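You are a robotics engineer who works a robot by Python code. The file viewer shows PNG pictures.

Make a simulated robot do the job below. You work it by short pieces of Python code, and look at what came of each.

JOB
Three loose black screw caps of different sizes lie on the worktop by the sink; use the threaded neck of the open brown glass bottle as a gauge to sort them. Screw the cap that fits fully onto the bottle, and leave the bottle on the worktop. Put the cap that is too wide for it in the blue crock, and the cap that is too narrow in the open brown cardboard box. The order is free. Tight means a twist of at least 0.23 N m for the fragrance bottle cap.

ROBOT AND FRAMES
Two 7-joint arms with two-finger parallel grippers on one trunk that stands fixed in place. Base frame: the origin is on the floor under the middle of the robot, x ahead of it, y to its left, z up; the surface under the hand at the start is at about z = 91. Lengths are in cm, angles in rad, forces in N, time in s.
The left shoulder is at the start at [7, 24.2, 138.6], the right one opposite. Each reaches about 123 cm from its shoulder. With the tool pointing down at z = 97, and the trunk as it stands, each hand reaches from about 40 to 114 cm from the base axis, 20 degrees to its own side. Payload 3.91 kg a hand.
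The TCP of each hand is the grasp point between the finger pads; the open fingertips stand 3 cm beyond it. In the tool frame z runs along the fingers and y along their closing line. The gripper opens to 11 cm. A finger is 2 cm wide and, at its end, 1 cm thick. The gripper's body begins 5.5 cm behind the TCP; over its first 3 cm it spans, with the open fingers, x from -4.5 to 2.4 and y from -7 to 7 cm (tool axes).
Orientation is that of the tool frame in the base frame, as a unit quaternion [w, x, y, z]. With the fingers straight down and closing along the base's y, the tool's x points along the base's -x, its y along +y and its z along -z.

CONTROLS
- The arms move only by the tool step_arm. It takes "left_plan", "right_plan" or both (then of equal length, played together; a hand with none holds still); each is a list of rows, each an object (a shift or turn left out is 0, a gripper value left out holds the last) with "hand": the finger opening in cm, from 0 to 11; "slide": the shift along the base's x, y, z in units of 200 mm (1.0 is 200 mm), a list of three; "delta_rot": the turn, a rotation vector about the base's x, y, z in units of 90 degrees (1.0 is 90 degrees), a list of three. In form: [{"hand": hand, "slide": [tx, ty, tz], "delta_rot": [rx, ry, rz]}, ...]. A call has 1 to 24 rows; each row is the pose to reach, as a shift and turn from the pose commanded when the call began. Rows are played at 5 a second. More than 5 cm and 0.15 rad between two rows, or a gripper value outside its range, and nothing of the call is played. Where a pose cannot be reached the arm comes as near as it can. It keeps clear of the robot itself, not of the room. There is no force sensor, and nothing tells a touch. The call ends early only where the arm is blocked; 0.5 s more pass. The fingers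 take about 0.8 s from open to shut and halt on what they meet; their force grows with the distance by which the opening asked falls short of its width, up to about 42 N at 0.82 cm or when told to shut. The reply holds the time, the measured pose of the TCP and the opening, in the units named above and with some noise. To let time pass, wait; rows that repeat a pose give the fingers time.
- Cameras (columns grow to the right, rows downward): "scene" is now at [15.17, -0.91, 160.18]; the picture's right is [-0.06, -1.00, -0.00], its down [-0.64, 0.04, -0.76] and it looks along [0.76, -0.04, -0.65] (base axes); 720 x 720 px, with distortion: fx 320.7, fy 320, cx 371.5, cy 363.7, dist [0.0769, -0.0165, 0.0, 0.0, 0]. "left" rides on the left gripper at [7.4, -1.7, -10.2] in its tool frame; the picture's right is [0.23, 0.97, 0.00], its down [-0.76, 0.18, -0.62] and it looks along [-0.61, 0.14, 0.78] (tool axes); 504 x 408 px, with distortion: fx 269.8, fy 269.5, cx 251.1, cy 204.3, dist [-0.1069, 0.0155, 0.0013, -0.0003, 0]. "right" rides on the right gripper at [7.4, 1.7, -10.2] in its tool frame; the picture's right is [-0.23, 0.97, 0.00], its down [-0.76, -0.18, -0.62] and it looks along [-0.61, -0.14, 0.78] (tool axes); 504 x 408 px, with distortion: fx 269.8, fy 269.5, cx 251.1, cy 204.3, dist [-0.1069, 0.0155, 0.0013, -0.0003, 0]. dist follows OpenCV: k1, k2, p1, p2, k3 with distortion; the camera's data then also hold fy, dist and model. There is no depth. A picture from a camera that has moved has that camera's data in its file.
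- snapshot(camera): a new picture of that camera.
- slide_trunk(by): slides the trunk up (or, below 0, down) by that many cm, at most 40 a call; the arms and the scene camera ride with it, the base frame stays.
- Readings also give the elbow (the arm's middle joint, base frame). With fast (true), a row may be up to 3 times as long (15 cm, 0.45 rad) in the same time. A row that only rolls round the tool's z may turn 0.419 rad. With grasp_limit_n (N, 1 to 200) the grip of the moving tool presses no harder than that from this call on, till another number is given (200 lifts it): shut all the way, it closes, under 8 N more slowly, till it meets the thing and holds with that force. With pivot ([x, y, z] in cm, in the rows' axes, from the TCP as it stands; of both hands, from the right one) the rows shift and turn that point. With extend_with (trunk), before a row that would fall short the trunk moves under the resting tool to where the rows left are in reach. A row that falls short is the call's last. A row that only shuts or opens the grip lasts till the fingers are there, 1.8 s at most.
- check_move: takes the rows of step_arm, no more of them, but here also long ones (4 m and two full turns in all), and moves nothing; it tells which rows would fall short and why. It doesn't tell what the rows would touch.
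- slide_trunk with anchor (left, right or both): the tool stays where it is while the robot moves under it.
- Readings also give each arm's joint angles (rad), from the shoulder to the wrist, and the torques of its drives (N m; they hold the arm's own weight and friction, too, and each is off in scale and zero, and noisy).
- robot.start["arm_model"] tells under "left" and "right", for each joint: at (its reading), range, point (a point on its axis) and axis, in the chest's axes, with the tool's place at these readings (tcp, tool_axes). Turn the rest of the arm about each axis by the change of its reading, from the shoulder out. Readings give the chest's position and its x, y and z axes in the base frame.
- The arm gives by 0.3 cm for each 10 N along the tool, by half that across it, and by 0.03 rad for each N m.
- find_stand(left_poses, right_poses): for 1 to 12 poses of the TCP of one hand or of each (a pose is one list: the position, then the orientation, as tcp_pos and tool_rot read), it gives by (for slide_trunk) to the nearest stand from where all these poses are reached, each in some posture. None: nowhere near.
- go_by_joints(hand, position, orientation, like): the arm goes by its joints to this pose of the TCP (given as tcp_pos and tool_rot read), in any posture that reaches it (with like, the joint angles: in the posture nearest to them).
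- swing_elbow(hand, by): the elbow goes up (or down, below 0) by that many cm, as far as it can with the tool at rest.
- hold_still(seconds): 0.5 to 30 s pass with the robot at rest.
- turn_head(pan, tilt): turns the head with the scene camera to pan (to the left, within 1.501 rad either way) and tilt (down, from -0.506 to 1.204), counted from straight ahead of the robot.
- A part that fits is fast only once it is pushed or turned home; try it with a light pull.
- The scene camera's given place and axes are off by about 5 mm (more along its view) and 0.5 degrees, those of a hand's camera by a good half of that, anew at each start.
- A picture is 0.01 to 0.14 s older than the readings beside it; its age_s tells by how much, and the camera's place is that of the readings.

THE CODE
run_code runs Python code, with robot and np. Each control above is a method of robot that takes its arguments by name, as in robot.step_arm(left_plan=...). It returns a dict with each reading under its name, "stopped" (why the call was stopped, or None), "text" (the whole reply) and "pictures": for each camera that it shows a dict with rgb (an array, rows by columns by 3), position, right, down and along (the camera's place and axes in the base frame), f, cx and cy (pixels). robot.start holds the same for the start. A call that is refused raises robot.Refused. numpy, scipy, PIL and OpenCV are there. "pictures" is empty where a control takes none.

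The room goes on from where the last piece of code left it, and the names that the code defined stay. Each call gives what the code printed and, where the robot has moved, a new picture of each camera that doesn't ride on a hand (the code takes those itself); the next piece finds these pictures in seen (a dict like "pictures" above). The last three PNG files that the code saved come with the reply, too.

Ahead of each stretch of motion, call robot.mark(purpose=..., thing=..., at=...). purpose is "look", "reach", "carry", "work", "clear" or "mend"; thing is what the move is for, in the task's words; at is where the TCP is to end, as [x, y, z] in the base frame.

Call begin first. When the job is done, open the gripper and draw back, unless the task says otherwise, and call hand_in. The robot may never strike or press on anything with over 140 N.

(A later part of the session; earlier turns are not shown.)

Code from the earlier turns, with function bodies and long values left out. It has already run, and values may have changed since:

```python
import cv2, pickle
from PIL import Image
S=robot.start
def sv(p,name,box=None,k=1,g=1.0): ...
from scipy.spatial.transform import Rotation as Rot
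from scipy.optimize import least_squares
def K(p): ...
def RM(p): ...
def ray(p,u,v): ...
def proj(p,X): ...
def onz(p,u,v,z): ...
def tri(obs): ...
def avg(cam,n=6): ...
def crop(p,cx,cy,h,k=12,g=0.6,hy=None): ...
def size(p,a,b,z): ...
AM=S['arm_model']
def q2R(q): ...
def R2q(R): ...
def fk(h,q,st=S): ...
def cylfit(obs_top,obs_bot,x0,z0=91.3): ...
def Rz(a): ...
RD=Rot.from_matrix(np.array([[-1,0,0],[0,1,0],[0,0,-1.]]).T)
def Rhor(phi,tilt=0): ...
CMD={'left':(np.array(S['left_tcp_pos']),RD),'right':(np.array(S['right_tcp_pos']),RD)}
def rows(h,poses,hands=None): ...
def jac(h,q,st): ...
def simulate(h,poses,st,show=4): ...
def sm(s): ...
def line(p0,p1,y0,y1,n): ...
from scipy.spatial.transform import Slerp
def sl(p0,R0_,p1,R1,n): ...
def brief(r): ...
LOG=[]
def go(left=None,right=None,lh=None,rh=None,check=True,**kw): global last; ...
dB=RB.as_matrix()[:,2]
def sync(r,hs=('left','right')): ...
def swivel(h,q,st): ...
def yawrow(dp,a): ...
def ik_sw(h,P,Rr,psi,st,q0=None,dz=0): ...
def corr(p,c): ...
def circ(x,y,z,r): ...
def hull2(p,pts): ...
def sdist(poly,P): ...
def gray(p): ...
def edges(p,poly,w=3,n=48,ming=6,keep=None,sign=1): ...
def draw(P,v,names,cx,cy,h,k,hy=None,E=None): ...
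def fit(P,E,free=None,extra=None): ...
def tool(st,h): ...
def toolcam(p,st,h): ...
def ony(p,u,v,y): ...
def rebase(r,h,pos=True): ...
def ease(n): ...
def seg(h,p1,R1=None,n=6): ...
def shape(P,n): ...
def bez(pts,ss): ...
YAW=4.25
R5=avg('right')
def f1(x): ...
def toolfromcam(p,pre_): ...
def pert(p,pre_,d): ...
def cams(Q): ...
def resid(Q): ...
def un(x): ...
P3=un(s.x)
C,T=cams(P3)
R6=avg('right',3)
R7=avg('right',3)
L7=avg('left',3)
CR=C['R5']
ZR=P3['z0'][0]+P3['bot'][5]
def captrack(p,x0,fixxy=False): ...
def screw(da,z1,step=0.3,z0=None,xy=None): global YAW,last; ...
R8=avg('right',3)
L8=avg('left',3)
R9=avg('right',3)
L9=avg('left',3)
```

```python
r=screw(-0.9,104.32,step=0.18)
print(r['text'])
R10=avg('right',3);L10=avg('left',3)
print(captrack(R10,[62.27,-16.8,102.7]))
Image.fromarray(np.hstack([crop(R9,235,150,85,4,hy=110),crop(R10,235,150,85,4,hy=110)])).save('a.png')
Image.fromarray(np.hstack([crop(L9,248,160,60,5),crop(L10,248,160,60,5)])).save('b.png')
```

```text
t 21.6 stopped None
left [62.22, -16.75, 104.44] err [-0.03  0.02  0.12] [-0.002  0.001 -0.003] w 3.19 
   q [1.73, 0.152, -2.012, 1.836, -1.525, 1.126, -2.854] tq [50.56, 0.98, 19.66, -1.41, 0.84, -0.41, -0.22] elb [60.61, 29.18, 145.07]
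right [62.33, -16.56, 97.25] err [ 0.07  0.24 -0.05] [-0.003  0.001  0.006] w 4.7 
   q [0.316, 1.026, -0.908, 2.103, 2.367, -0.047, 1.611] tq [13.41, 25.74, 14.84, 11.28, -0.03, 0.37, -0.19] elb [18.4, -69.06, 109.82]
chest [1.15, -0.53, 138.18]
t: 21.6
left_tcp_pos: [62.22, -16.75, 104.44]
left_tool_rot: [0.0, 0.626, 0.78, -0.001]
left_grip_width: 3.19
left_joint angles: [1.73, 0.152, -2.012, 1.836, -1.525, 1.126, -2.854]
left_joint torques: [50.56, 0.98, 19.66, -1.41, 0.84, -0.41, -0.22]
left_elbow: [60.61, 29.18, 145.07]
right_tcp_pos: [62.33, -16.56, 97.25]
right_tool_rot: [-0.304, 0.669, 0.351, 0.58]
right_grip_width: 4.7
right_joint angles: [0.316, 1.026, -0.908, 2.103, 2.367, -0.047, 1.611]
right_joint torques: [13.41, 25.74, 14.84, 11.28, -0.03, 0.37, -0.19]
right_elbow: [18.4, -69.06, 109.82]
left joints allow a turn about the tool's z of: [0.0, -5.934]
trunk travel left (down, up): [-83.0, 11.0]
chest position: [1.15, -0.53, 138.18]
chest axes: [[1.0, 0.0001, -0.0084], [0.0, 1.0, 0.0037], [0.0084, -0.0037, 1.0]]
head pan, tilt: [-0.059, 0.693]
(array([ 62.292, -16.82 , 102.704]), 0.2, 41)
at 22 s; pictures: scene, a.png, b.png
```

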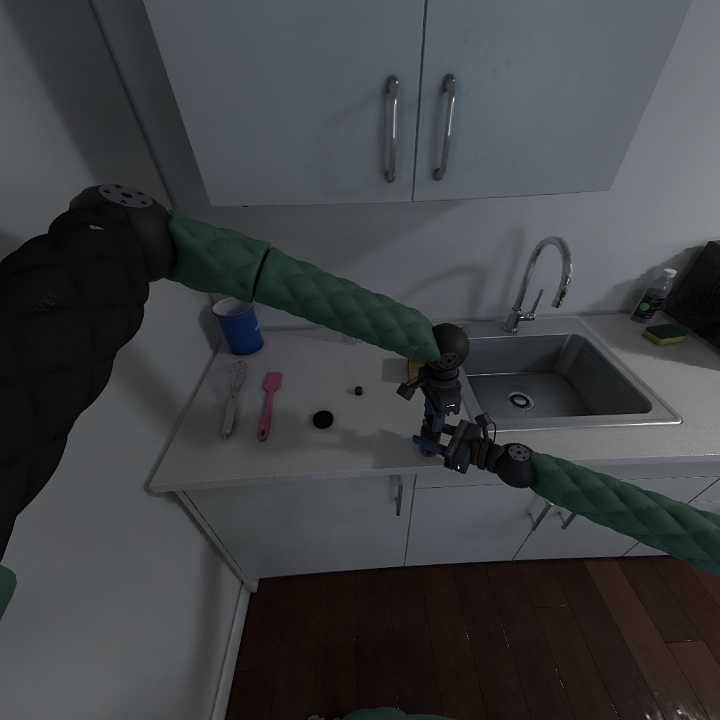

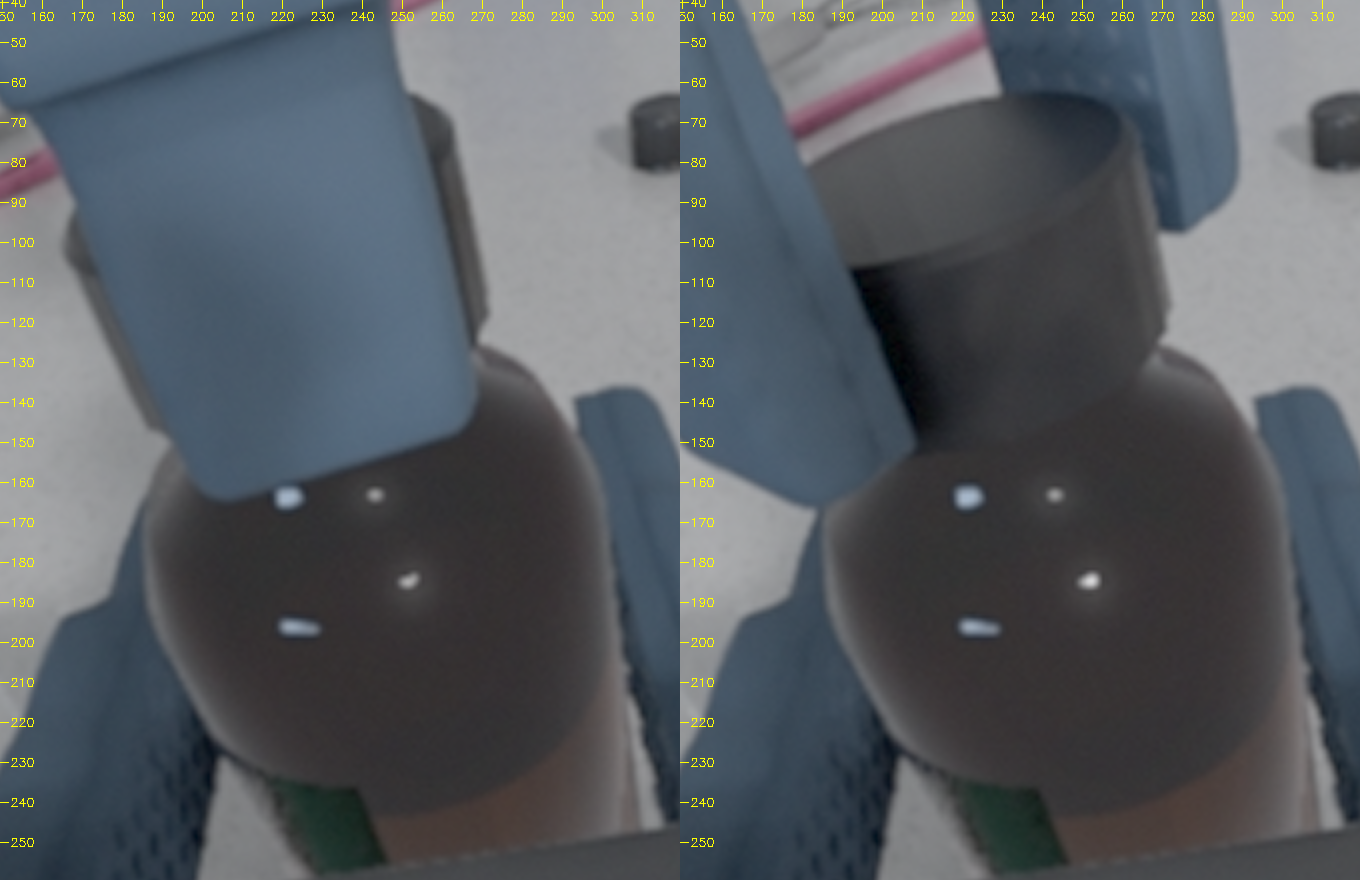

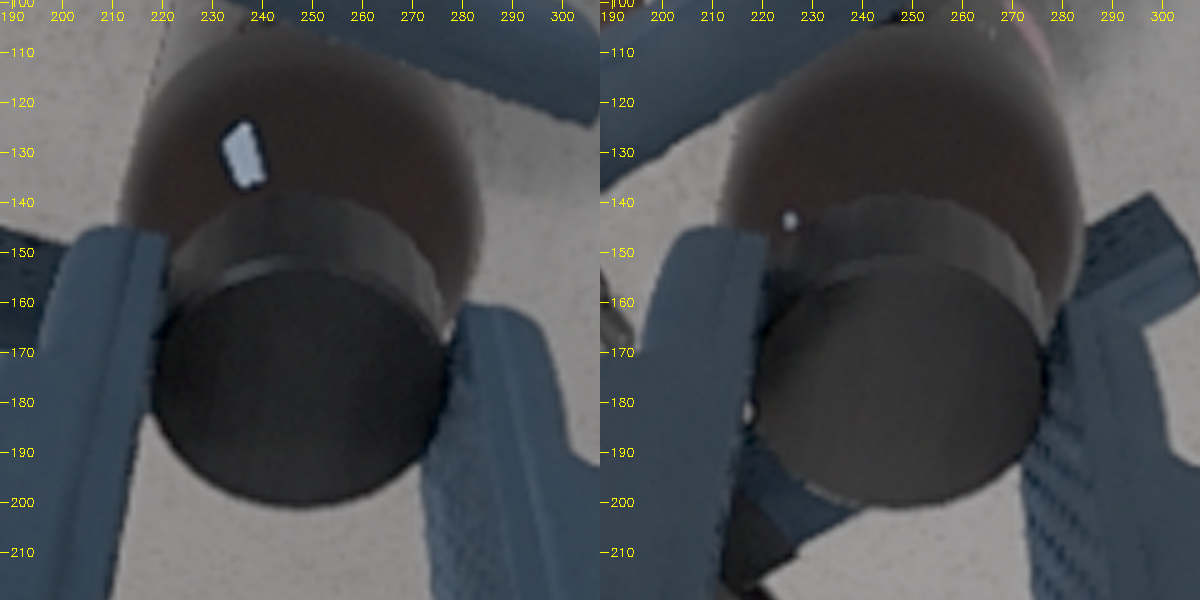

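```python
robot.mark(purpose='work',thing='screw the fitting cap onto the brown glass bottle (new grip for the next stroke)',at=[62.25,-16.77,104.4])
back=2.5
plan=[dict(yawrow((0,0,0),0),hand=4.5)]+[dict(yawrow((0,0,0.08),back*i/7),hand=4.5) for i in range(1,8)]
r=robot.step_arm(left_plan=plan); YAW+=back; CMD['left']=(CMD['left'][0]+[0,0,0.08],Rz(YAW)*RD); last=r;LOG.append(r);brief(r)
R11=avg('right',3);L11=avg('left',3)
print(captrack(R11,[62.27,-16.8,102.7]))
Image.fromarray(np.hstack([crop(R8,235,150,85,4,hy=110),crop(R11,235,150,85,4,hy=110)])).save('a.png')
Image.fromarray(np.hstack([crop(L8,248,160,60,5),crop(L11,248,160,60,5)])).save('b.png')
```

```text
t 24.0 stopped None
left [62.29, -16.82, 104.47] err [ 0.04 -0.05  0.07] [ 0.006 -0.001  0.003] w 4.48 
   q [1.784, 0.122, -2.068, 1.836, -1.487, 1.068, -0.347] tq [51.16, 1.78, 19.6, -2.53, 0.52, -0.55, -0.36] elb [60.01, 27.59, 148.06]
right [62.4, -16.5, 97.38] err [0.14 0.3  0.08] [-0.     0.003  0.006] w 4.7 
   q [0.314, 1.025, -0.904, 2.101, 2.367, -0.051, 1.611] tq [12.82, 24.6, 14.15, 12.86, -0.16, 0.03, -0.33] elb [18.66, -68.6, 109.61]
chest [1.17, -0.36, 138.16]
(array([ 62.312, -16.722, 102.676]), 0.11, 68)
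at 24 s; pictures: scene, a.png, b.png
```

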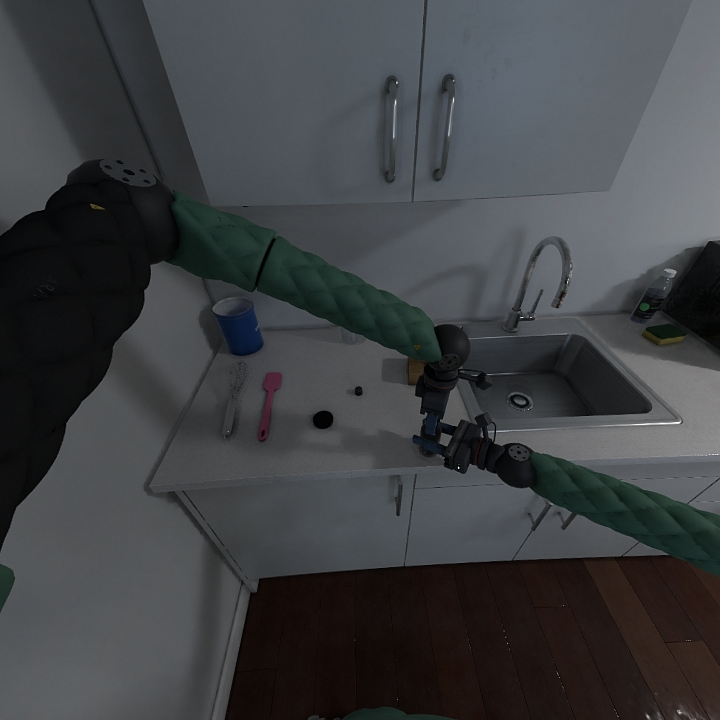

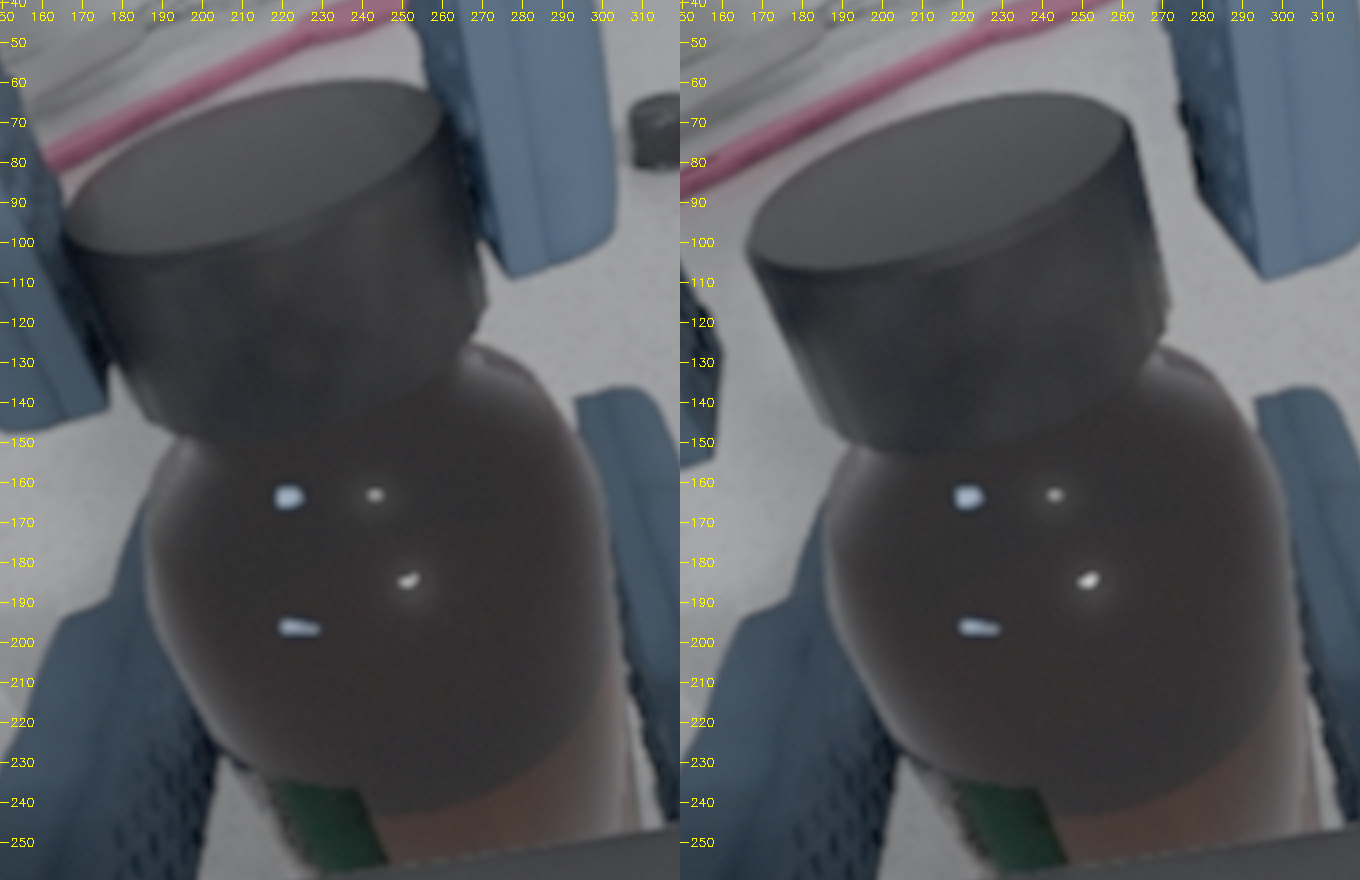

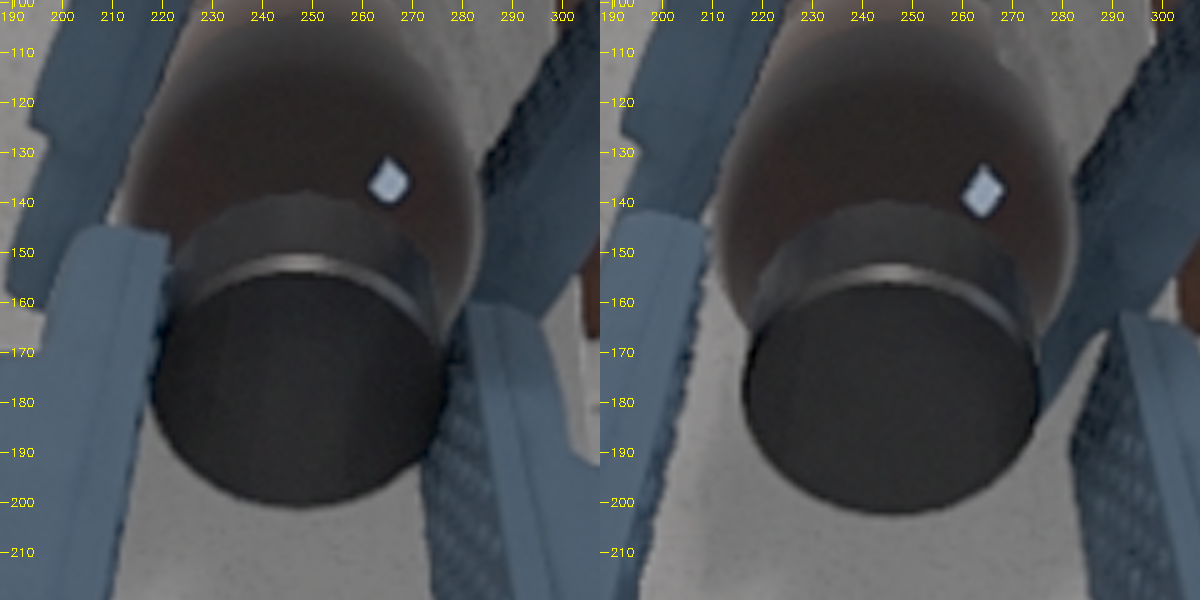

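```python
XY=CMD['left'][0][:2]+[0.10,0.07]
r=go([(np.r_[XY,104.38],CMD['left'][1])]*2,lh=[3.9,0],check=False,grasp_limit_n=22)
robot.mark(purpose='work',thing='screw the fitting cap tight on the brown glass bottle',at=[62.35,-16.7,104.3])
r=screw(-1.0,104.30,step=0.2)
def tq(n=3):
    a=[]
    for i in range(n):
        r=robot.hold_still(seconds=0.5); e=(q2R(r['left_tool_rot'])*CMD['left'][1].inv()).as_rotvec()
        a.append(np.r_[r['left_joint torques'][4:],r['right_joint torques'][4:],e[2]])
    print(np.round(a,3)); print('mean',np.mean(a,0).round(3))
R12=avg('right',3);L12=avg('left',3)
print(captrack(R12,[62.3,-16.75,102.65]))
Image.fromarray(np.hstack([crop(R11,235,150,85,4,hy=110),crop(R12,235,150,85,4,hy=110)])).save('a.png')
Image.fromarray(np.hstack([crop(L11,248,160,60,5),crop(L12,248,160,60,5)])).save('b.png')
```

```text
t 25.1 stopped None
left [62.32, -16.63, 104.58] err [-0.03  0.07  0.2 ] [-0.001  0.002  0.003] w 3.18 
   q [1.78, 0.127, -2.068, 1.834, -1.485, 1.065, -0.354] tq [52.76, 3.15, 21.84, -1.79, 0.37, -0.54, -0.19] elb [60.38, 27.76, 147.98]
right [62.39, -16.51, 97.42] err [0.13 0.29 0.12] [-0.001  0.004  0.005] w 4.7 
   q [0.314, 1.025, -0.906, 2.101, 2.368, -0.051, 1.613] tq [12.64, 25.14, 12.43, 11.51, -0.17, -0.15, -0.28] elb [18.66, -68.6, 109.61]
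chest [1.14, -0.37, 138.16]
t 26.5 stopped None
left [62.47, -16.78, 104.35] err [ 0.12 -0.08  0.05] [-0.002 -0.     0.014] w 3.21 
   q [1.756, 0.138, -2.044, 1.833, -1.506, 1.091, -1.342] tq [50.61, 1.15, 19.8, -0.08, 0.48, -0.34, -0.41] elb [60.56, 28.36, 146.59]
right [62.34, -16.57, 97.33] err [0.08 0.23 0.03] [-0.002  0.001 -0.009] w 4.7 
   q [0.312, 1.026, -0.909, 2.105, 2.365, -0.03, 1.611] tq [13.58, 24.97, 14.3, 12.23, -0.09, 0.02, -0.3] elb [18.6, -68.75, 109.95]
chest [1.14, -0.36, 138.19]
(array([ 62.284, -16.842, 102.684]), 0.09, 21)
at 26 s; pictures: scene, a.png, b.png
```

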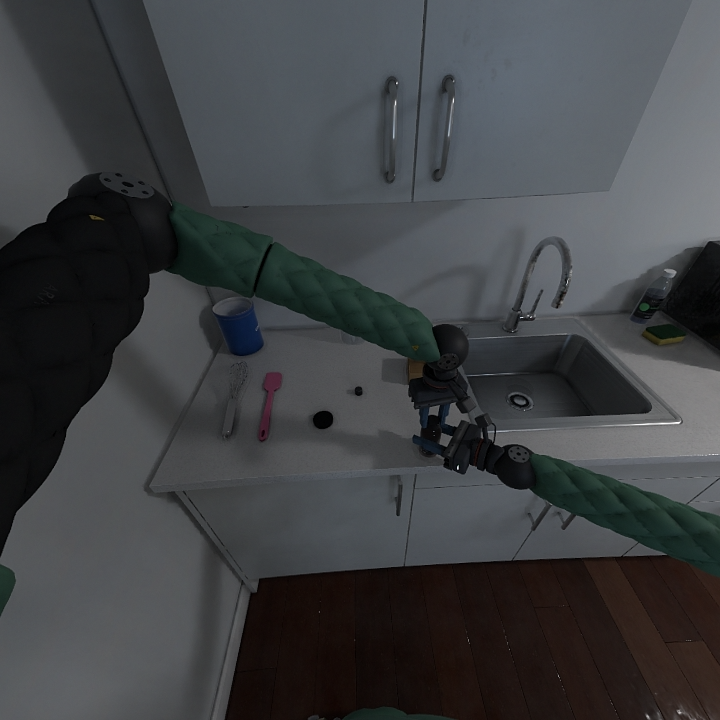

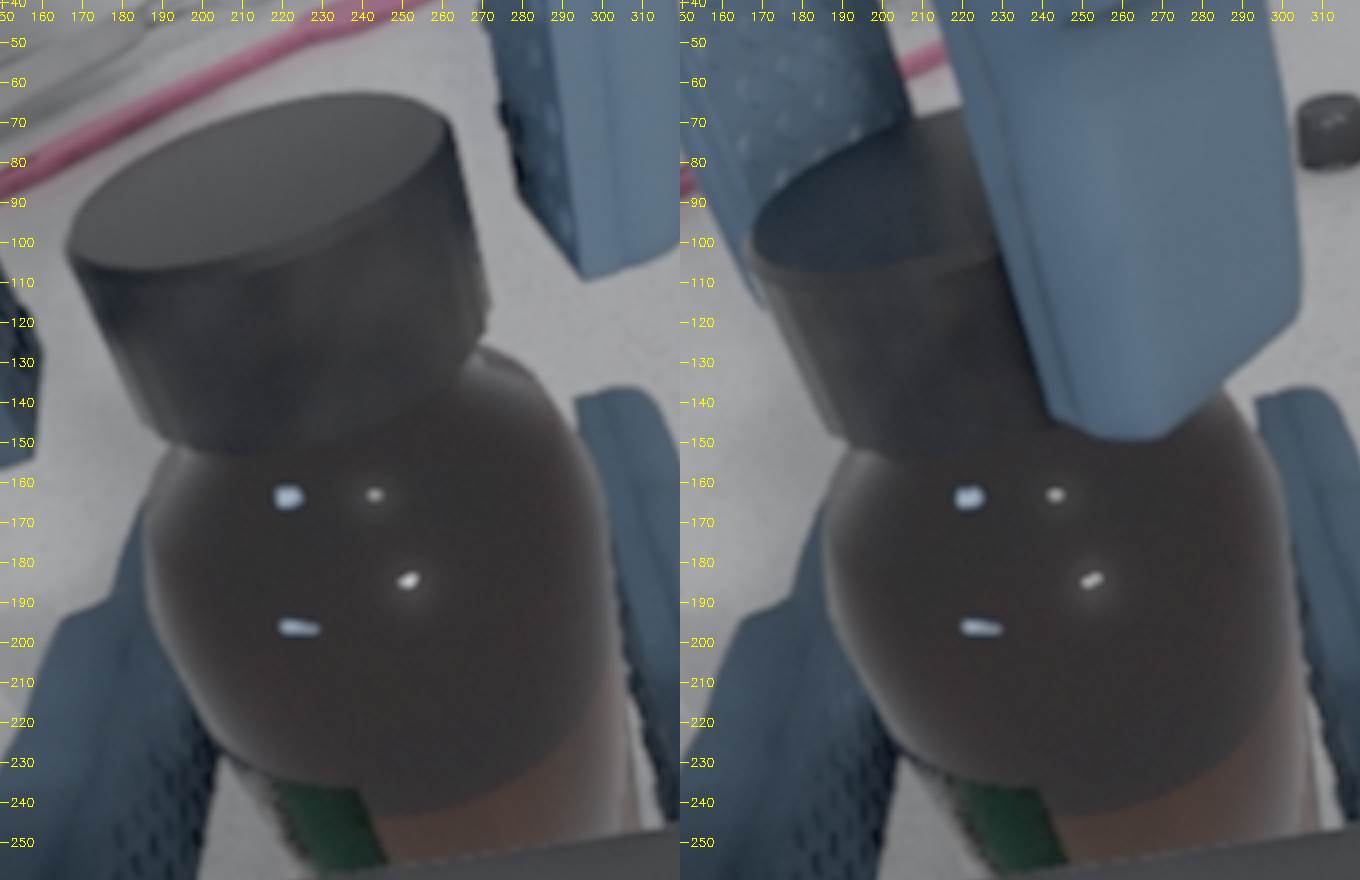

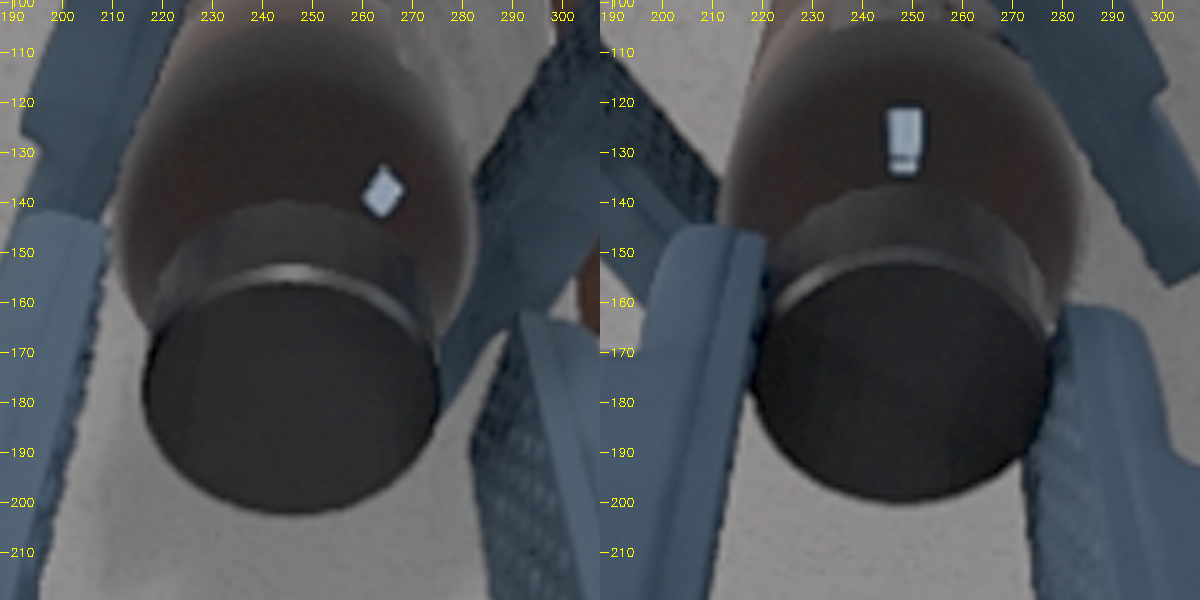

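```python
tq(4)
print('baseline q7',[l['left_joint torques'][6] for l in LOG])
def camrot(pa,pb):
    a=cv2.cvtColor(pa['rgb'].astype(np.uint8),cv2.COLOR_RGB2GRAY);b=cv2.cvtColor(pb['rgb'].astype(np.uint8),cv2.COLOR_RGB2GRAY)
    m=np.zeros_like(a);m[:110,350:]=255;m[:130,:110]=255
    f=cv2.goodFeaturesToTrack(a,60,0.02,6,mask=m); g,ok,_=cv2.calcOpticalFlowPyrLK(a,b,f,None,winSize=(15,15),maxLevel=2)
    d=[]
    for u,v in zip(f[ok[:,0]>0,0],g[ok[:,0]>0,0]):
        r1=ray(CR,*u);r2=ray(CR,*v); d.append([*u,np.arctan2(r2[1],r2[0])-np.arctan2(r1[1],r1[0])])
    return np.array(d)
d=camrot(R11,R12);print(len(d),np.median(d[:,2]),np.percentile(d[:,2],[25,75]))
d=camrot(R11,R10);print(len(d),np.median(d[:,2]),np.percentile(d[:,2],[25,75]))
Image.fromarray(np.hstack([R11['rgb'],R12['rgb']]).astype(np.uint8)).save('a.png')
```

```text
[[ 0.54 -0.09 -0.51 -0.19  0.2  -0.29  0.01]
 [ 0.69 -0.06 -0.56 -0.13  0.16 -0.3   0.01]
 [ 0.77 -0.16 -0.42 -0.11  0.21 -0.22  0.01]
 [ 0.62 -0.23 -0.46 -0.1   0.15 -0.27  0.01]]
mean [ 0.655 -0.135 -0.488 -0.132  0.18  -0.27   0.01 ]
baseline q7 [-0.07, -0.2, -0.23, 0.03, -0.26, -0.11, -0.15, -0.04, -0.3, -0.22, -0.36, -0.19, -0.41]
45 0.01329670849007658 [0.01071099 0.01396657]
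47 -0.0018506617832935723 [-0.05561896 -0.00031025]
at 28 s; pictures: scene, a.png
```

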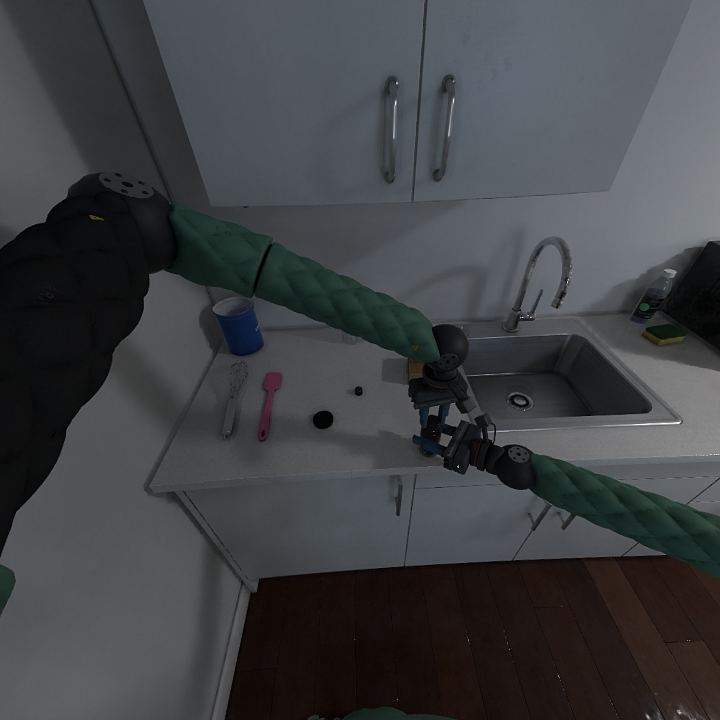

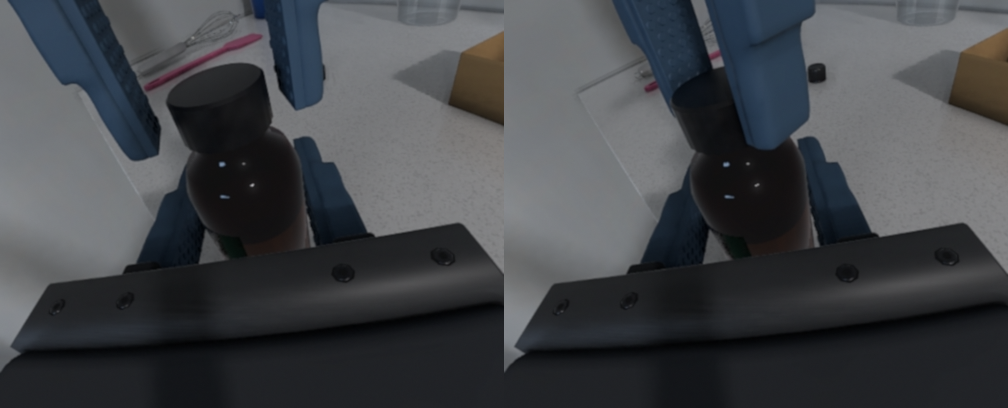

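```python
r=screw(-0.3,104.30,step=0.1)
tq(2)
R13=avg('right',3);L13=avg('left',3)
d=camrot(R11,R13);print(len(d),np.median(d[:,2]),np.percentile(d[:,2],[25,75]))
Image.fromarray(np.hstack([crop(R12,235,150,85,4,hy=110),crop(R13,235,150,85,4,hy=110)])).save('a.png')
Image.fromarray(np.hstack([crop(L12,248,160,60,5),crop(L13,248,160,60,5)])).save('b.png')
```

```text
t 29.5 stopped None
left [62.42, -16.79, 104.35] err [ 0.07 -0.09  0.05] [-0.004  0.     0.014] w 3.2 
   q [1.744, 0.145, -2.032, 1.833, -1.517, 1.1, -1.641] tq [50.49, 0.61, 19.62, 0.03, 0.43, -0.07, -0.44] elb [60.28, 28.56, 146.11]
right [62.37, -16.55, 97.34] err [0.11 0.25 0.04] [-0.006 -0.001 -0.019] w 4.7 
   q [0.318, 1.028, -0.918, 2.108, 2.363, -0.016, 1.611] tq [13.43, 25.48, 14.56, 11.48, 0.02, 0.0, -0.21] elb [18.94, -68.91, 110.2]
chest [1.14, -0.34, 138.19]
[[ 0.52 -0.17 -0.76 -0.18 -0.11 -0.24  0.01]
 [ 0.45 -0.37 -0.78 -0.05 -0.15 -0.19  0.01]]
mean [ 0.485 -0.27  -0.77  -0.115 -0.13  -0.215  0.01 ]
41 0.019411454999098132 [0.0171116  0.02049073]
at 30 s; pictures: scene, a.png, b.png
```

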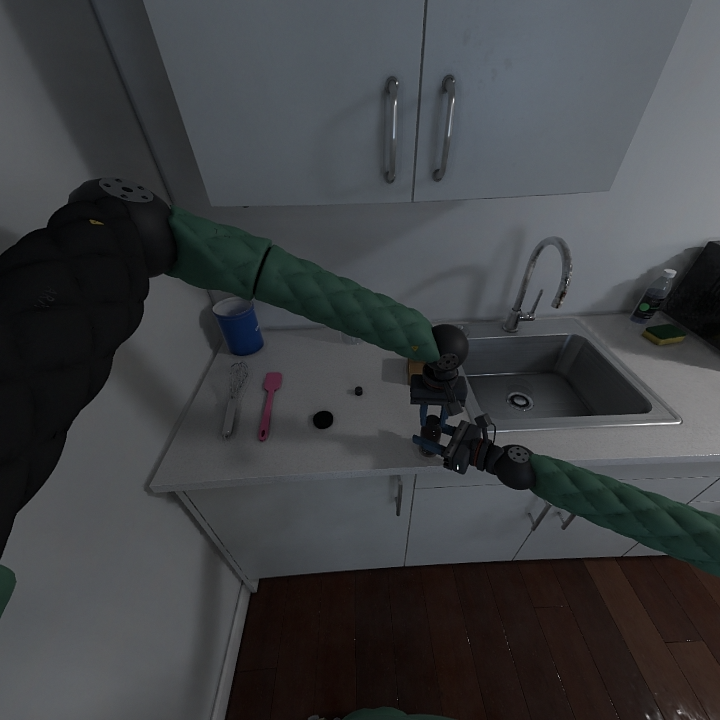

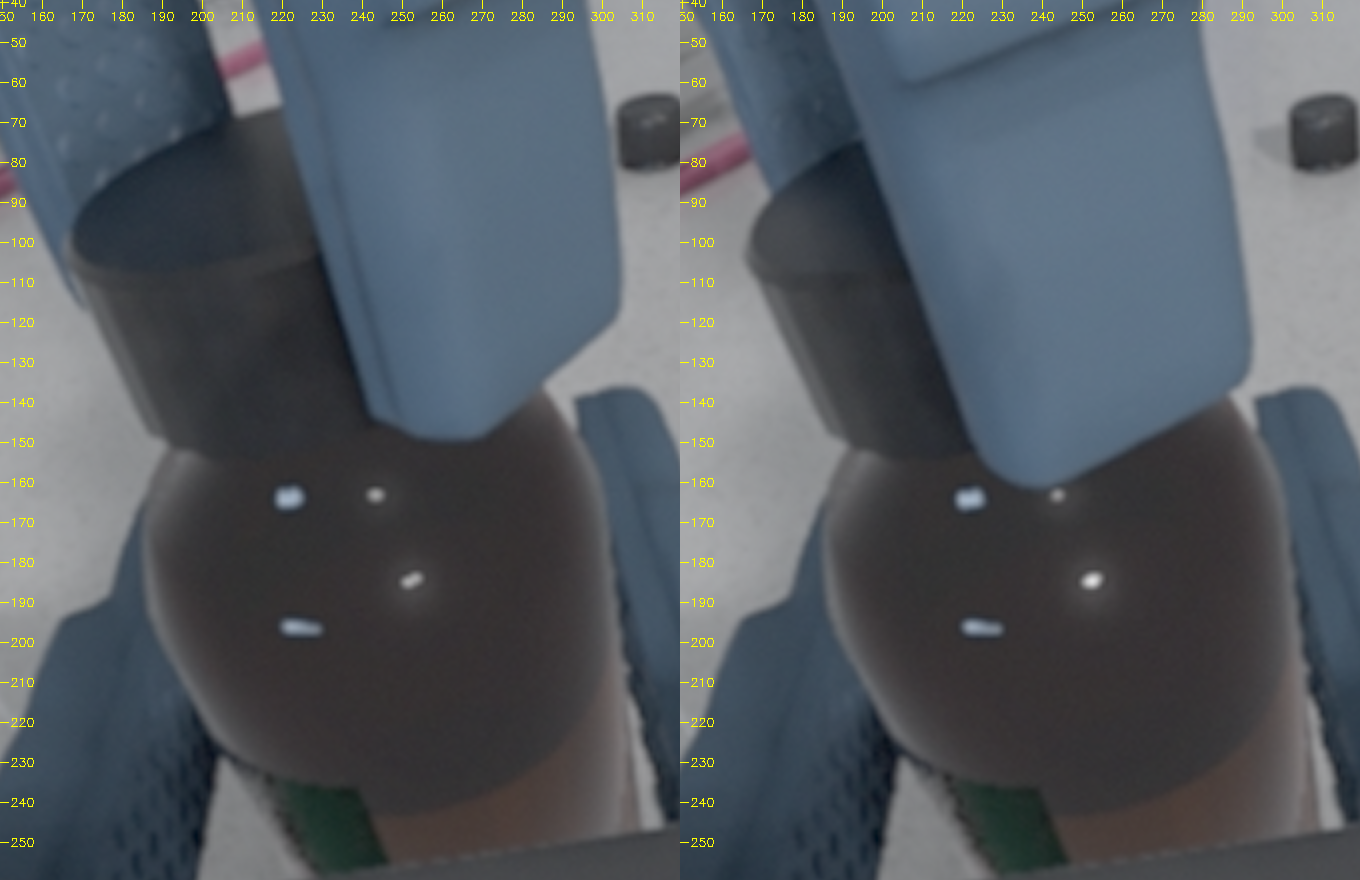

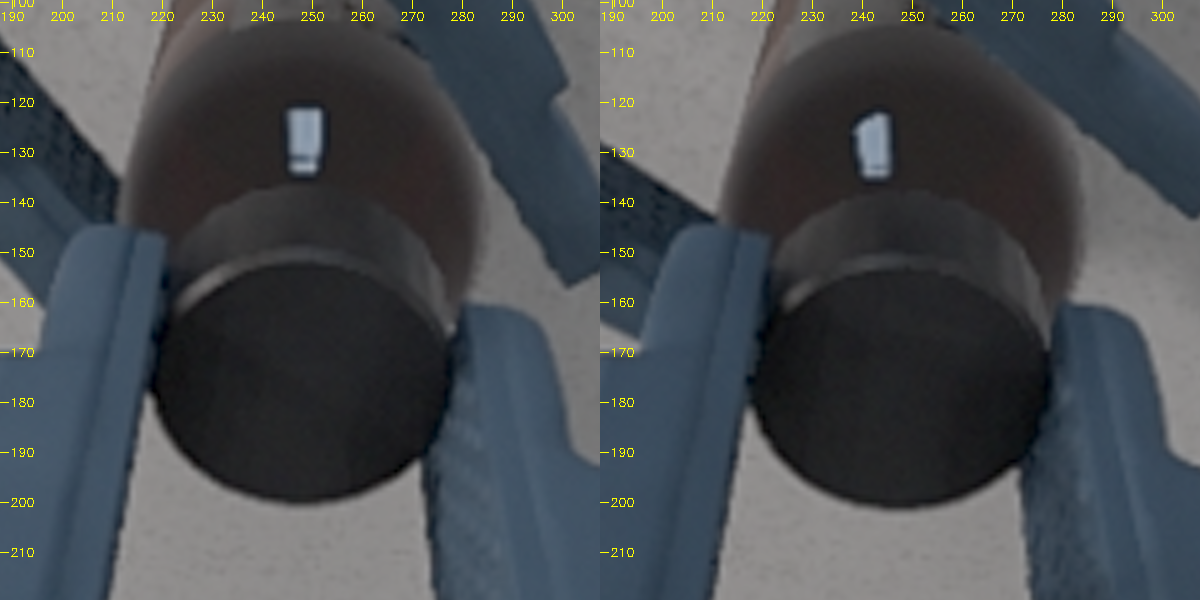

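```python
pl,Rl=CMD['left']; pr,Rr=CMD['right']
PL=[(pl+[0,0,z],Rl) for z in (0,0,0.3,1.6,3.3,4.6,5.3,5.6,5.6,5.6,5.6)]
PR=[(pr-dB*d+[0,0,0.12*d],Rr) for d in (0,0,0,0,0.4,2.2,5,8,11,13,14)]
robot.mark(purpose='clear',thing='capped brown glass bottle',at=[float(v) for v in PL[-1][0]])
r=go(PL,PR,lh=[5]*11,rh=[None,None,8,8,8,8,8,8,8,8,8])
R14=avg('right',3);L14=avg('left',3)
sv(R14,'a.png',None,2,0.7);sv(L14,'b.png',None,2,0.7)
```

```text
t 33.4 stopped None
left [62.24, -16.73, 110.0] err [-0.11 -0.03  0.1 ] [-0.004  0.002  0.002] w 4.97 
   q [1.803, 0.168, -1.984, 1.857, -1.449, 1.145, -1.674] tq [50.56, 2.03, 22.05, -3.21, 0.72, -0.67, -0.13] elb [60.03, 29.92, 149.22]
right [54.39, -27.97, 101.03] err [0.08 0.19 0.1 ] [-0.     0.003  0.006] w 7.99 
   q [-0.281, 1.124, -0.278, 2.222, 2.454, -0.255, 1.517] tq [4.99, 30.68, 12.47, 10.95, 0.15, -0.09, -0.41] elb [3.9, -72.7, 114.17]
chest [1.05, -0.61, 138.28]
at 33 s; pictures: scene, a.png, b.png
```

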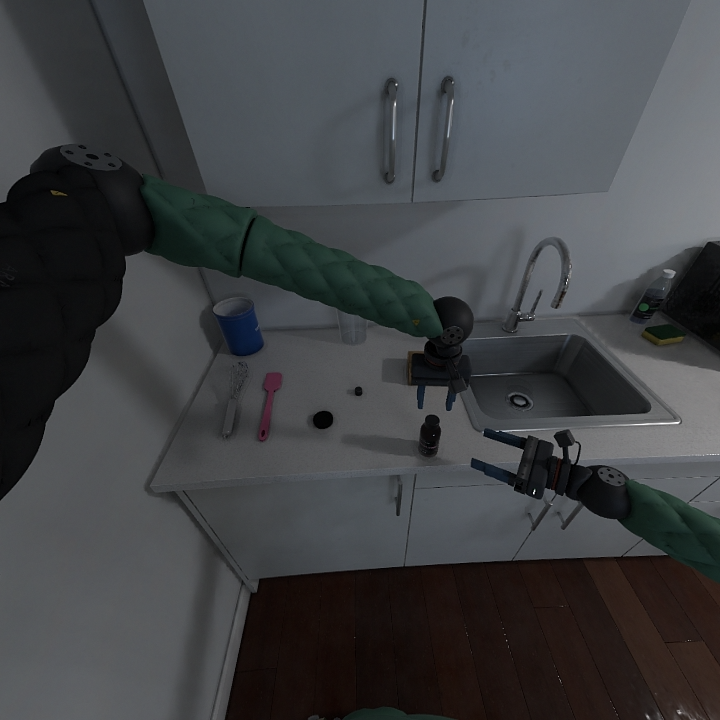

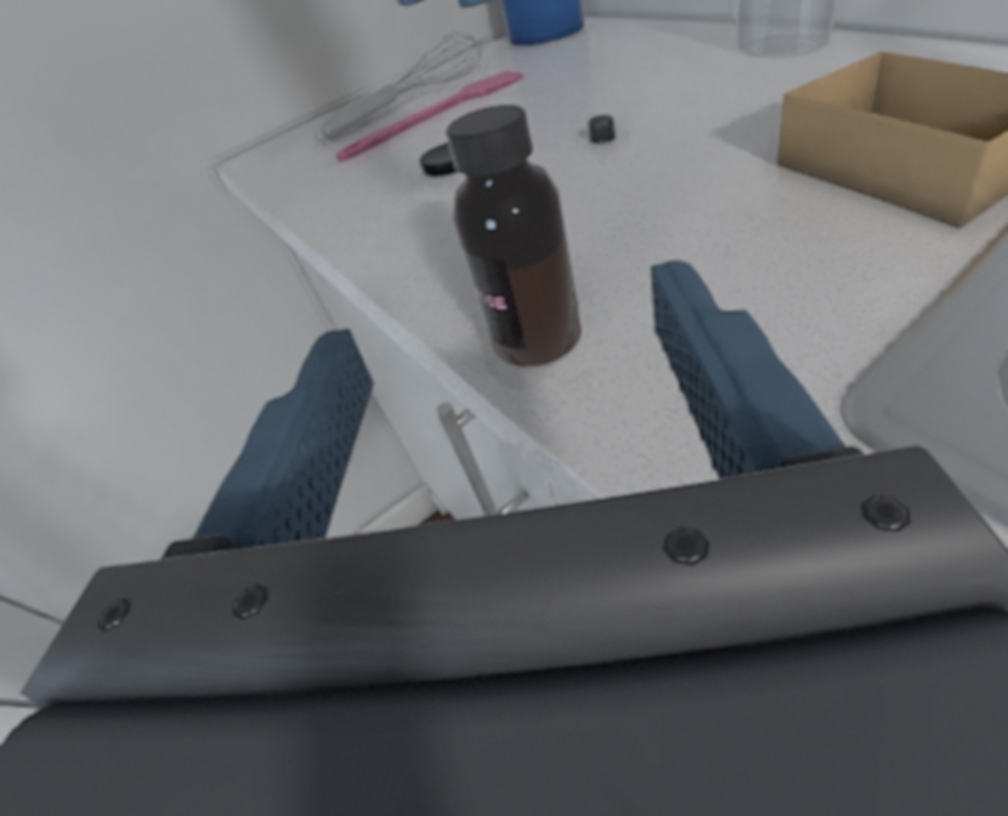

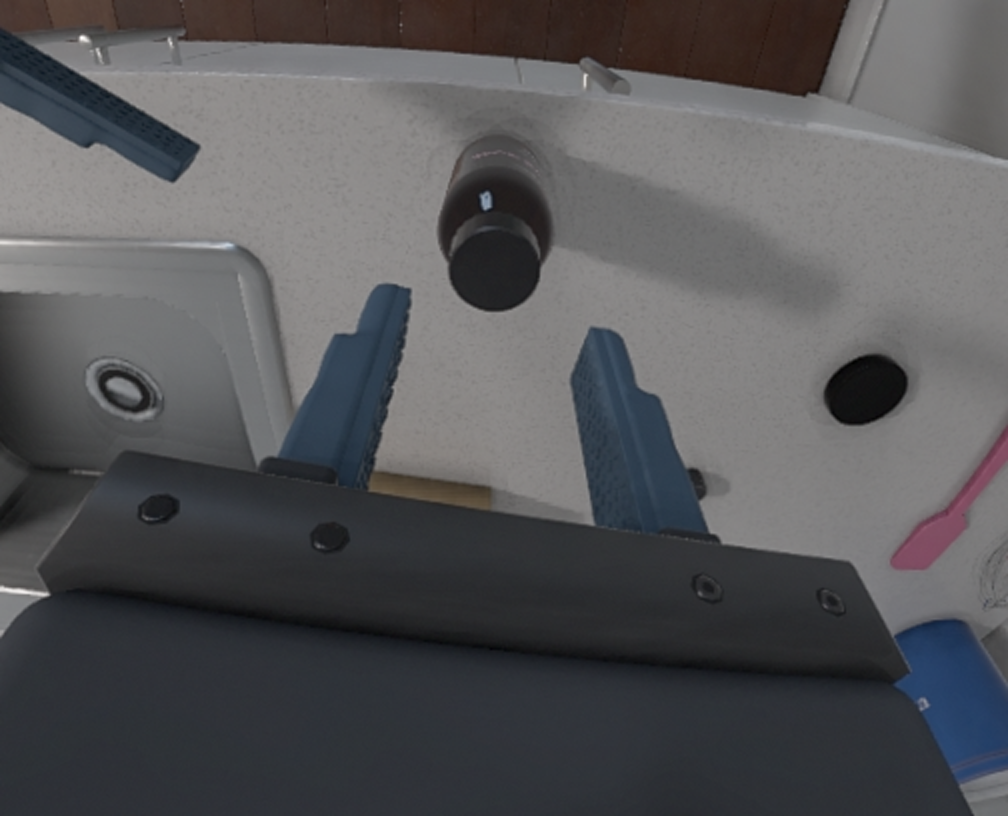

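```python
def jac2(h,q,st):
    m=AM[h]; Rr=np.eye(3); t=np.zeros(3); pts=[];ax=[]
    for i in range(7):
        a=np.array(m['axis'][i]);a/=np.linalg.norm(a); p=np.array(m['point'][i])
        pts.append(Rr@p+t);ax.append(Rr@a)
        Ri=Rot.from_rotvec(a*(q[i]-m['at'][i])).as_matrix(); t=Rr@(p-Ri@p)+t; Rr=Rr@Ri
    Cc=np.array(st['chest axes']).T; tcp=Rr@np.array(m['tcp'])+t
    J=np.array([np.r_[Cc@np.cross(ax[i],tcp-pts[i])/100,Cc@ax[i]] for i in range(7)]).T
    return Cc@tcp+np.array(st['chest position']),Cc@Rr@np.array(m['tool_axes']).T,J
seq=[S]+LOG
def yaw_of(st): 
    x=q2R(st['left_tool_rot']).as_matrix()[:,0]; return np.arctan2(-x[1],-x[0])
for a,b in zip(seq[:-1],seq[1:]):
    qa=np.array(a['left_joint angles']);qb=np.array(b['left_joint angles'])
    # null-space share of the joint step, along the straight joint path
    tot=0
    for s in (np.arange(10)+.5)/10:
        q=qa+(qb-qa)*s; J=jac2('left',q,a)[2]; n=np.linalg.svd(J)[2][-1]; n*=np.sign(n[2]); tot+=n@(qb-qa)/10
    print('psi %.1f->%.1f'%(swivel('left',qa,a)[0],swivel('left',qb,b)[0]),'null %.3f'%tot,'dq',(qb-qa).round(2),'n',n.round(2),'dt %.1f'%(b['t']-a['t']),'elb',b['left_elbow'])
```

```text
psi 38.3->45.9 null 0.383 dq [-0.12  0.05  0.12 -0.01 -0.15  0.07  0.48] n [-0.35  0.33  0.5  -0.   -0.49  0.42  0.31] dt 1.3 elb [48.26, 42.19, 168.57]
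psi 45.9->54.0 null 0.931 dq [-0.42 -0.19  0.12 -0.19 -0.32 -0.06  2.87] n [-0.37  0.29  0.52 -0.   -0.49  0.49  0.15] dt 5.8 elb [59.57, 32.0, 150.14]
psi 54.0->57.1 null 0.097 dq [-0.12 -0.    0.   -0.06 -0.11 -0.01  0.02] n [-0.37  0.29  0.54 -0.   -0.48  0.5   0.07] dt 2.0 elb [60.42, 31.86, 143.45]
psi 57.1->57.0 null 0.001 dq [ 0. -0. -0.  0. -0.  0.  0.] n [-0.37  0.29  0.54 -0.   -0.47  0.5   0.07] dt 1.7 elb [60.51, 31.85, 143.5]
psi 57.0->50.3 null -0.027 dq [ 0.23 -0.15  0.03  0.2   0.16 -0.03  1.5 ] n [-0.41  0.3   0.45 -0.   -0.49  0.53  0.18] dt 3.0 elb [58.12, 23.42, 156.03]
psi 50.3->50.1 null 0.000 dq [-0.01 -0.01 -0.01 -0.01 -0.01 -0.01  0.01] n [-0.4   0.31  0.44 -0.   -0.49  0.53  0.17] dt 1.1 elb [58.7, 23.07, 155.33]
psi 50.1->50.2 null 0.001 dq [-0.01  0.   -0.   -0.   -0.01 -0.01  0.  ] n [-0.4   0.31  0.44 -0.   -0.49  0.53  0.17] dt 0.7 elb [58.46, 23.1, 155.35]
psi 50.2->62.9 null -0.005 dq [-0.15  0.09  0.15  0.   -0.16  0.18 -3.05] n [-0.46  0.25  0.49 -0.   -0.42  0.56  0.06] dt 2.9 elb [60.49, 27.87, 148.12]
psi 62.9->66.4 null 0.020 dq [-0.04  0.02  0.04  0.   -0.03  0.05 -1.6 ] n [-0.47  0.23  0.51 -0.   -0.4   0.56  0.03] dt 1.6 elb [60.42, 28.73, 145.85]
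psi 66.4->67.2 null -0.004 dq [-0.01  0.01  0.01  0.   -0.    0.02 -0.9 ] n [-0.47  0.22  0.51 -0.   -0.4   0.56  0.03] dt 1.5 elb [60.61, 29.18, 145.07]
psi 67.2->62.8 null -0.006 dq [ 0.05 -0.03 -0.06  0.    0.04 -0.06  2.51] n [-0.46  0.25  0.49 -0.   -0.41  0.56  0.05] dt 2.4 elb [60.01, 27.59, 148.06]
psi 62.8->63.0 null 0.000 dq [-0.    0.01  0.   -0.    0.   -0.   -0.01] n [-0.46  0.25  0.5  -0.   -0.41  0.56  0.05] dt 1.1 elb [60.38, 27.76, 147.98]
psi 63.0->64.9 null 0.002 dq [-0.02  0.01  0.02 -0.   -0.02  0.03 -0.99] n [-0.47  0.24  0.5  -0.   -0.41  0.56  0.04] dt 1.4 elb [60.56, 28.36, 146.59]
psi 64.9->65.9 null 0.012 dq [-0.01  0.01  0.01  0.   -0.01  0.01 -0.3 ] n [-0.47  0.23  0.51 -0.   -0.4   0.56  0.03] dt 3.0 elb [60.28, 28.56, 146.11]
psi 65.9->66.0 null -0.003 dq [ 0.06  0.02  0.05  0.02  0.07  0.04 -0.03] n [-0.48  0.21  0.51 -0.   -0.4   0.55  0.07] dt 3.9 elb [60.03, 29.92, 149.22]
at 33 s; pictures: none, as the robot has not moved
```

```python
RNG=np.array(AM['left']['range'])
def sim2(poses,st,q=None,dz=0,show=3,verbose=True):
    h='left'; q0=np.array(st[h+'_joint angles'],float); p,Rm,pts=fk(h,q0,st); off=np.array(st[h+'_tcp_pos'])-p
    q=q0.copy() if q is None else q.copy(); ymax=-99; prev=None
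    for k,(P,Rr) in enumerate(poses):
        for it in range(14):
            p,Rm,J=jac2(h,q,st)
            e=np.r_[(P-[0,0,dz]-off-p)/100,(Rr*Rot.from_matrix(Rm).inv()).as_rotvec()]
            d=J.T@np.linalg.solve(J@J.T+1e-5*np.eye(6),e); d*=min(1,0.03/ (abs(d).max()+1e-9)) if it<10 else 1
            n=np.linalg.svd(J)[2][-1]
            g=np.maximum(0,RNG[:,0]+0.325-q)-np.maximum(0,q-RNG[:,1]+0.325)
            q+=d+n*(n@g)*1.0
        p,Rm,pts=fk(h,q,st); ymax=max(ymax,pts[3][1]); err=np.linalg.norm(P-[0,0,dz]-off-p)
        if verbose and (k%show==show-1 or k==len(poses)-1): print(k,np.round(P,1),q.round(2),'elb',(pts[3]+[0,0,dz]).round(1),'wr',(pts[5]+off+[0,0,dz]).round(0),'psi %.0f err %.2f'%(swivel(h,q,st)[0],err))
    if verbose: print('max elbow y',round(ymax,1))
    return q
def curve(pts,R0_,R1,n,rs=(0,1),e=0.6):
    s=np.arange(1,n+1)/n; ss=(1-e)*s+e*sm(s); sp=Slerp([0,1],Rot.concatenate([R0_,R1]))
    return [(p,sp(float(np.clip((u-rs[0])/(rs[1]-rs[0]),0,1)))) for p,u in zip(bez(pts,ss),s)]
def maxstep(poses,p0,R0_):
    a=[(p0,R0_)]+poses; return max(np.linalg.norm(x[0]-y[0]) for x,y in zip(a[:-1],a[1:])),max((x[1]*y[1].inv()).magnitude() for x,y in zip(a[:-1],a[1:]))
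SM=np.array([83.38,-0.1,94.25]); BOX=np.array([90.2,-22.7,94.7]); BIG=np.array([73.45,9.87,94.0])
p0,R0_=CMD['left']
for y1 in (0.0,0.7,1.3):
    print('yaw',y1)
    Rs=Rz(y1)*RD
    A=curve([p0,p0+[10,7,1],SM+[0,0,12],SM+[0,0,6]],R0_,Rs,12)+curve([SM+[0,0,6],SM],Rs,Rs,4)
    q=sim2(A,last,show=4)
    Bx=curve([SM,SM+[0,0,13],BOX+[0,0,15],BOX],Rs,Rs,14)
    q=sim2(Bx,last,q,show=7)
```

```text
yaw 0.0
3 [ 71.  -10.3 109.5] [ 1.79  0.27 -2.01  1.75 -1.42  1.16 -1.84] elb [ 59.   34.9 148.3] wr [ 71. -10. 128.] psi 66 err 0.00
7 [ 80.9  -2.2 105. ] [ 1.72  0.34 -2.04  1.57 -1.42  1.15 -2.03] elb [ 58.7  38.7 144.4] wr [ 81.  -2. 124.] psi 66 err 0.00
11 [ 83.4  -0.1 100.2] [ 1.66  0.34 -2.07  1.49 -1.43  1.11 -2.04] elb [ 58.9  38.7 141.4] wr [ 83.  -0. 119.] psi 66 err 0.00
15 [83.4 -0.1 94.2] [ 1.59  0.31 -2.09  1.44 -1.47  1.06 -2.05] elb [ 59.3  37.5 137.8] wr [ 83.  -0. 113.] psi 66 err 0.00
max elbow y 39.0
6 [ 86.8 -11.4 105. ] [ 1.66  0.15 -2.    1.29 -1.35  1.2  -2.06] elb [ 60.8  28.5 141.8] wr [ 87. -11. 124.] psi 67 err 0.00
13 [ 90.2 -22.7  94.7] [ 1.44 -0.11 -1.92  0.85 -1.44  1.23 -2.17] elb [ 59.6  14.5 130.4] wr [ 90. -23. 114.] psi 75 err 0.00
max elbow y 37.7
yaw 0.7
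3 [ 71.  -10.3 109.5] [ 1.79  0.26 -2.02  1.75 -1.41  1.15 -1.6 ] elb [ 59.   34.7 148.7] wr [ 71. -10. 128.] psi 66 err 0.00
7 [ 80.9  -2.2 105. ] [ 1.73  0.33 -2.07  1.57 -1.4   1.13 -1.56] elb [ 58.7  38.4 145.2] wr [ 81.  -2. 124.] psi 65 err 0.00
11 [ 83.4  -0.1 100.2] [ 1.68  0.32 -2.1   1.49 -1.41  1.09 -1.35] elb [ 59.   38.1 142.5] wr [ 83.  -0. 119.] psi 64 err 0.00
15 [83.4 -0.1 94.2] [ 1.61  0.3  -2.13  1.44 -1.44  1.04 -1.35] elb [ 59.5  36.9 138.8] wr [ 83.  -0. 113.] psi 63 err 0.00
max elbow y 38.5
6 [ 86.8 -11.4 105. ] [ 1.68  0.14 -2.03  1.29 -1.32  1.18 -1.37] elb [ 60.7  28.1 142.8] wr [ 87. -11. 124.] psi 65 err 0.00
13 [ 90.2 -22.7  94.7] [ 1.45 -0.11 -1.94  0.85 -1.43  1.23 -1.48] elb [ 59.6  14.4 130.7] wr [ 90. -23. 114.] psi 74 err 0.00
max elbow y 37.1
yaw 1.3
3 [ 71.  -10.3 109.5] [ 1.8   0.26 -2.03  1.75 -1.4   1.15 -1.41] elb [ 58.9  34.5 149.1] wr [ 71. -10. 128.] psi 65 err 0.00
7 [ 80.9  -2.2 105. ] [ 1.75  0.32 -2.09  1.57 -1.38  1.12 -1.17] elb [ 58.7  38.  145.9] wr [ 81.  -2. 124.] psi 64 err 0.00
11 [ 83.4  -0.1 100.2] [ 1.7   0.31 -2.14  1.49 -1.38  1.06 -0.75] elb [ 59.1  37.5 143.5] wr [ 83.  -0. 119.] psi 62 err 0.00
15 [83.4 -0.1 94.2] [ 1.64  0.29 -2.16  1.44 -1.41  1.01 -0.75] elb [ 59.6  36.3 139.8] wr [ 83.  -0. 113.] psi 61 err 0.00
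max elbow y 38.1
6 [ 86.8 -11.4 105. ] [ 1.7   0.13 -2.06  1.29 -1.29  1.16 -0.77] elb [ 60.7  27.6 143.7] wr [ 87. -11. 124.] psi 63 err 0.00
13 [ 90.2 -22.7  94.7] [ 1.45 -0.12 -1.95  0.85 -1.41  1.22 -0.88] elb [ 59.6  14.3 130.9] wr [ 90. -23. 114.] psi 73 err 0.00
max elbow y 36.5
at 33 s; pictures: none, as the robot has not moved
```

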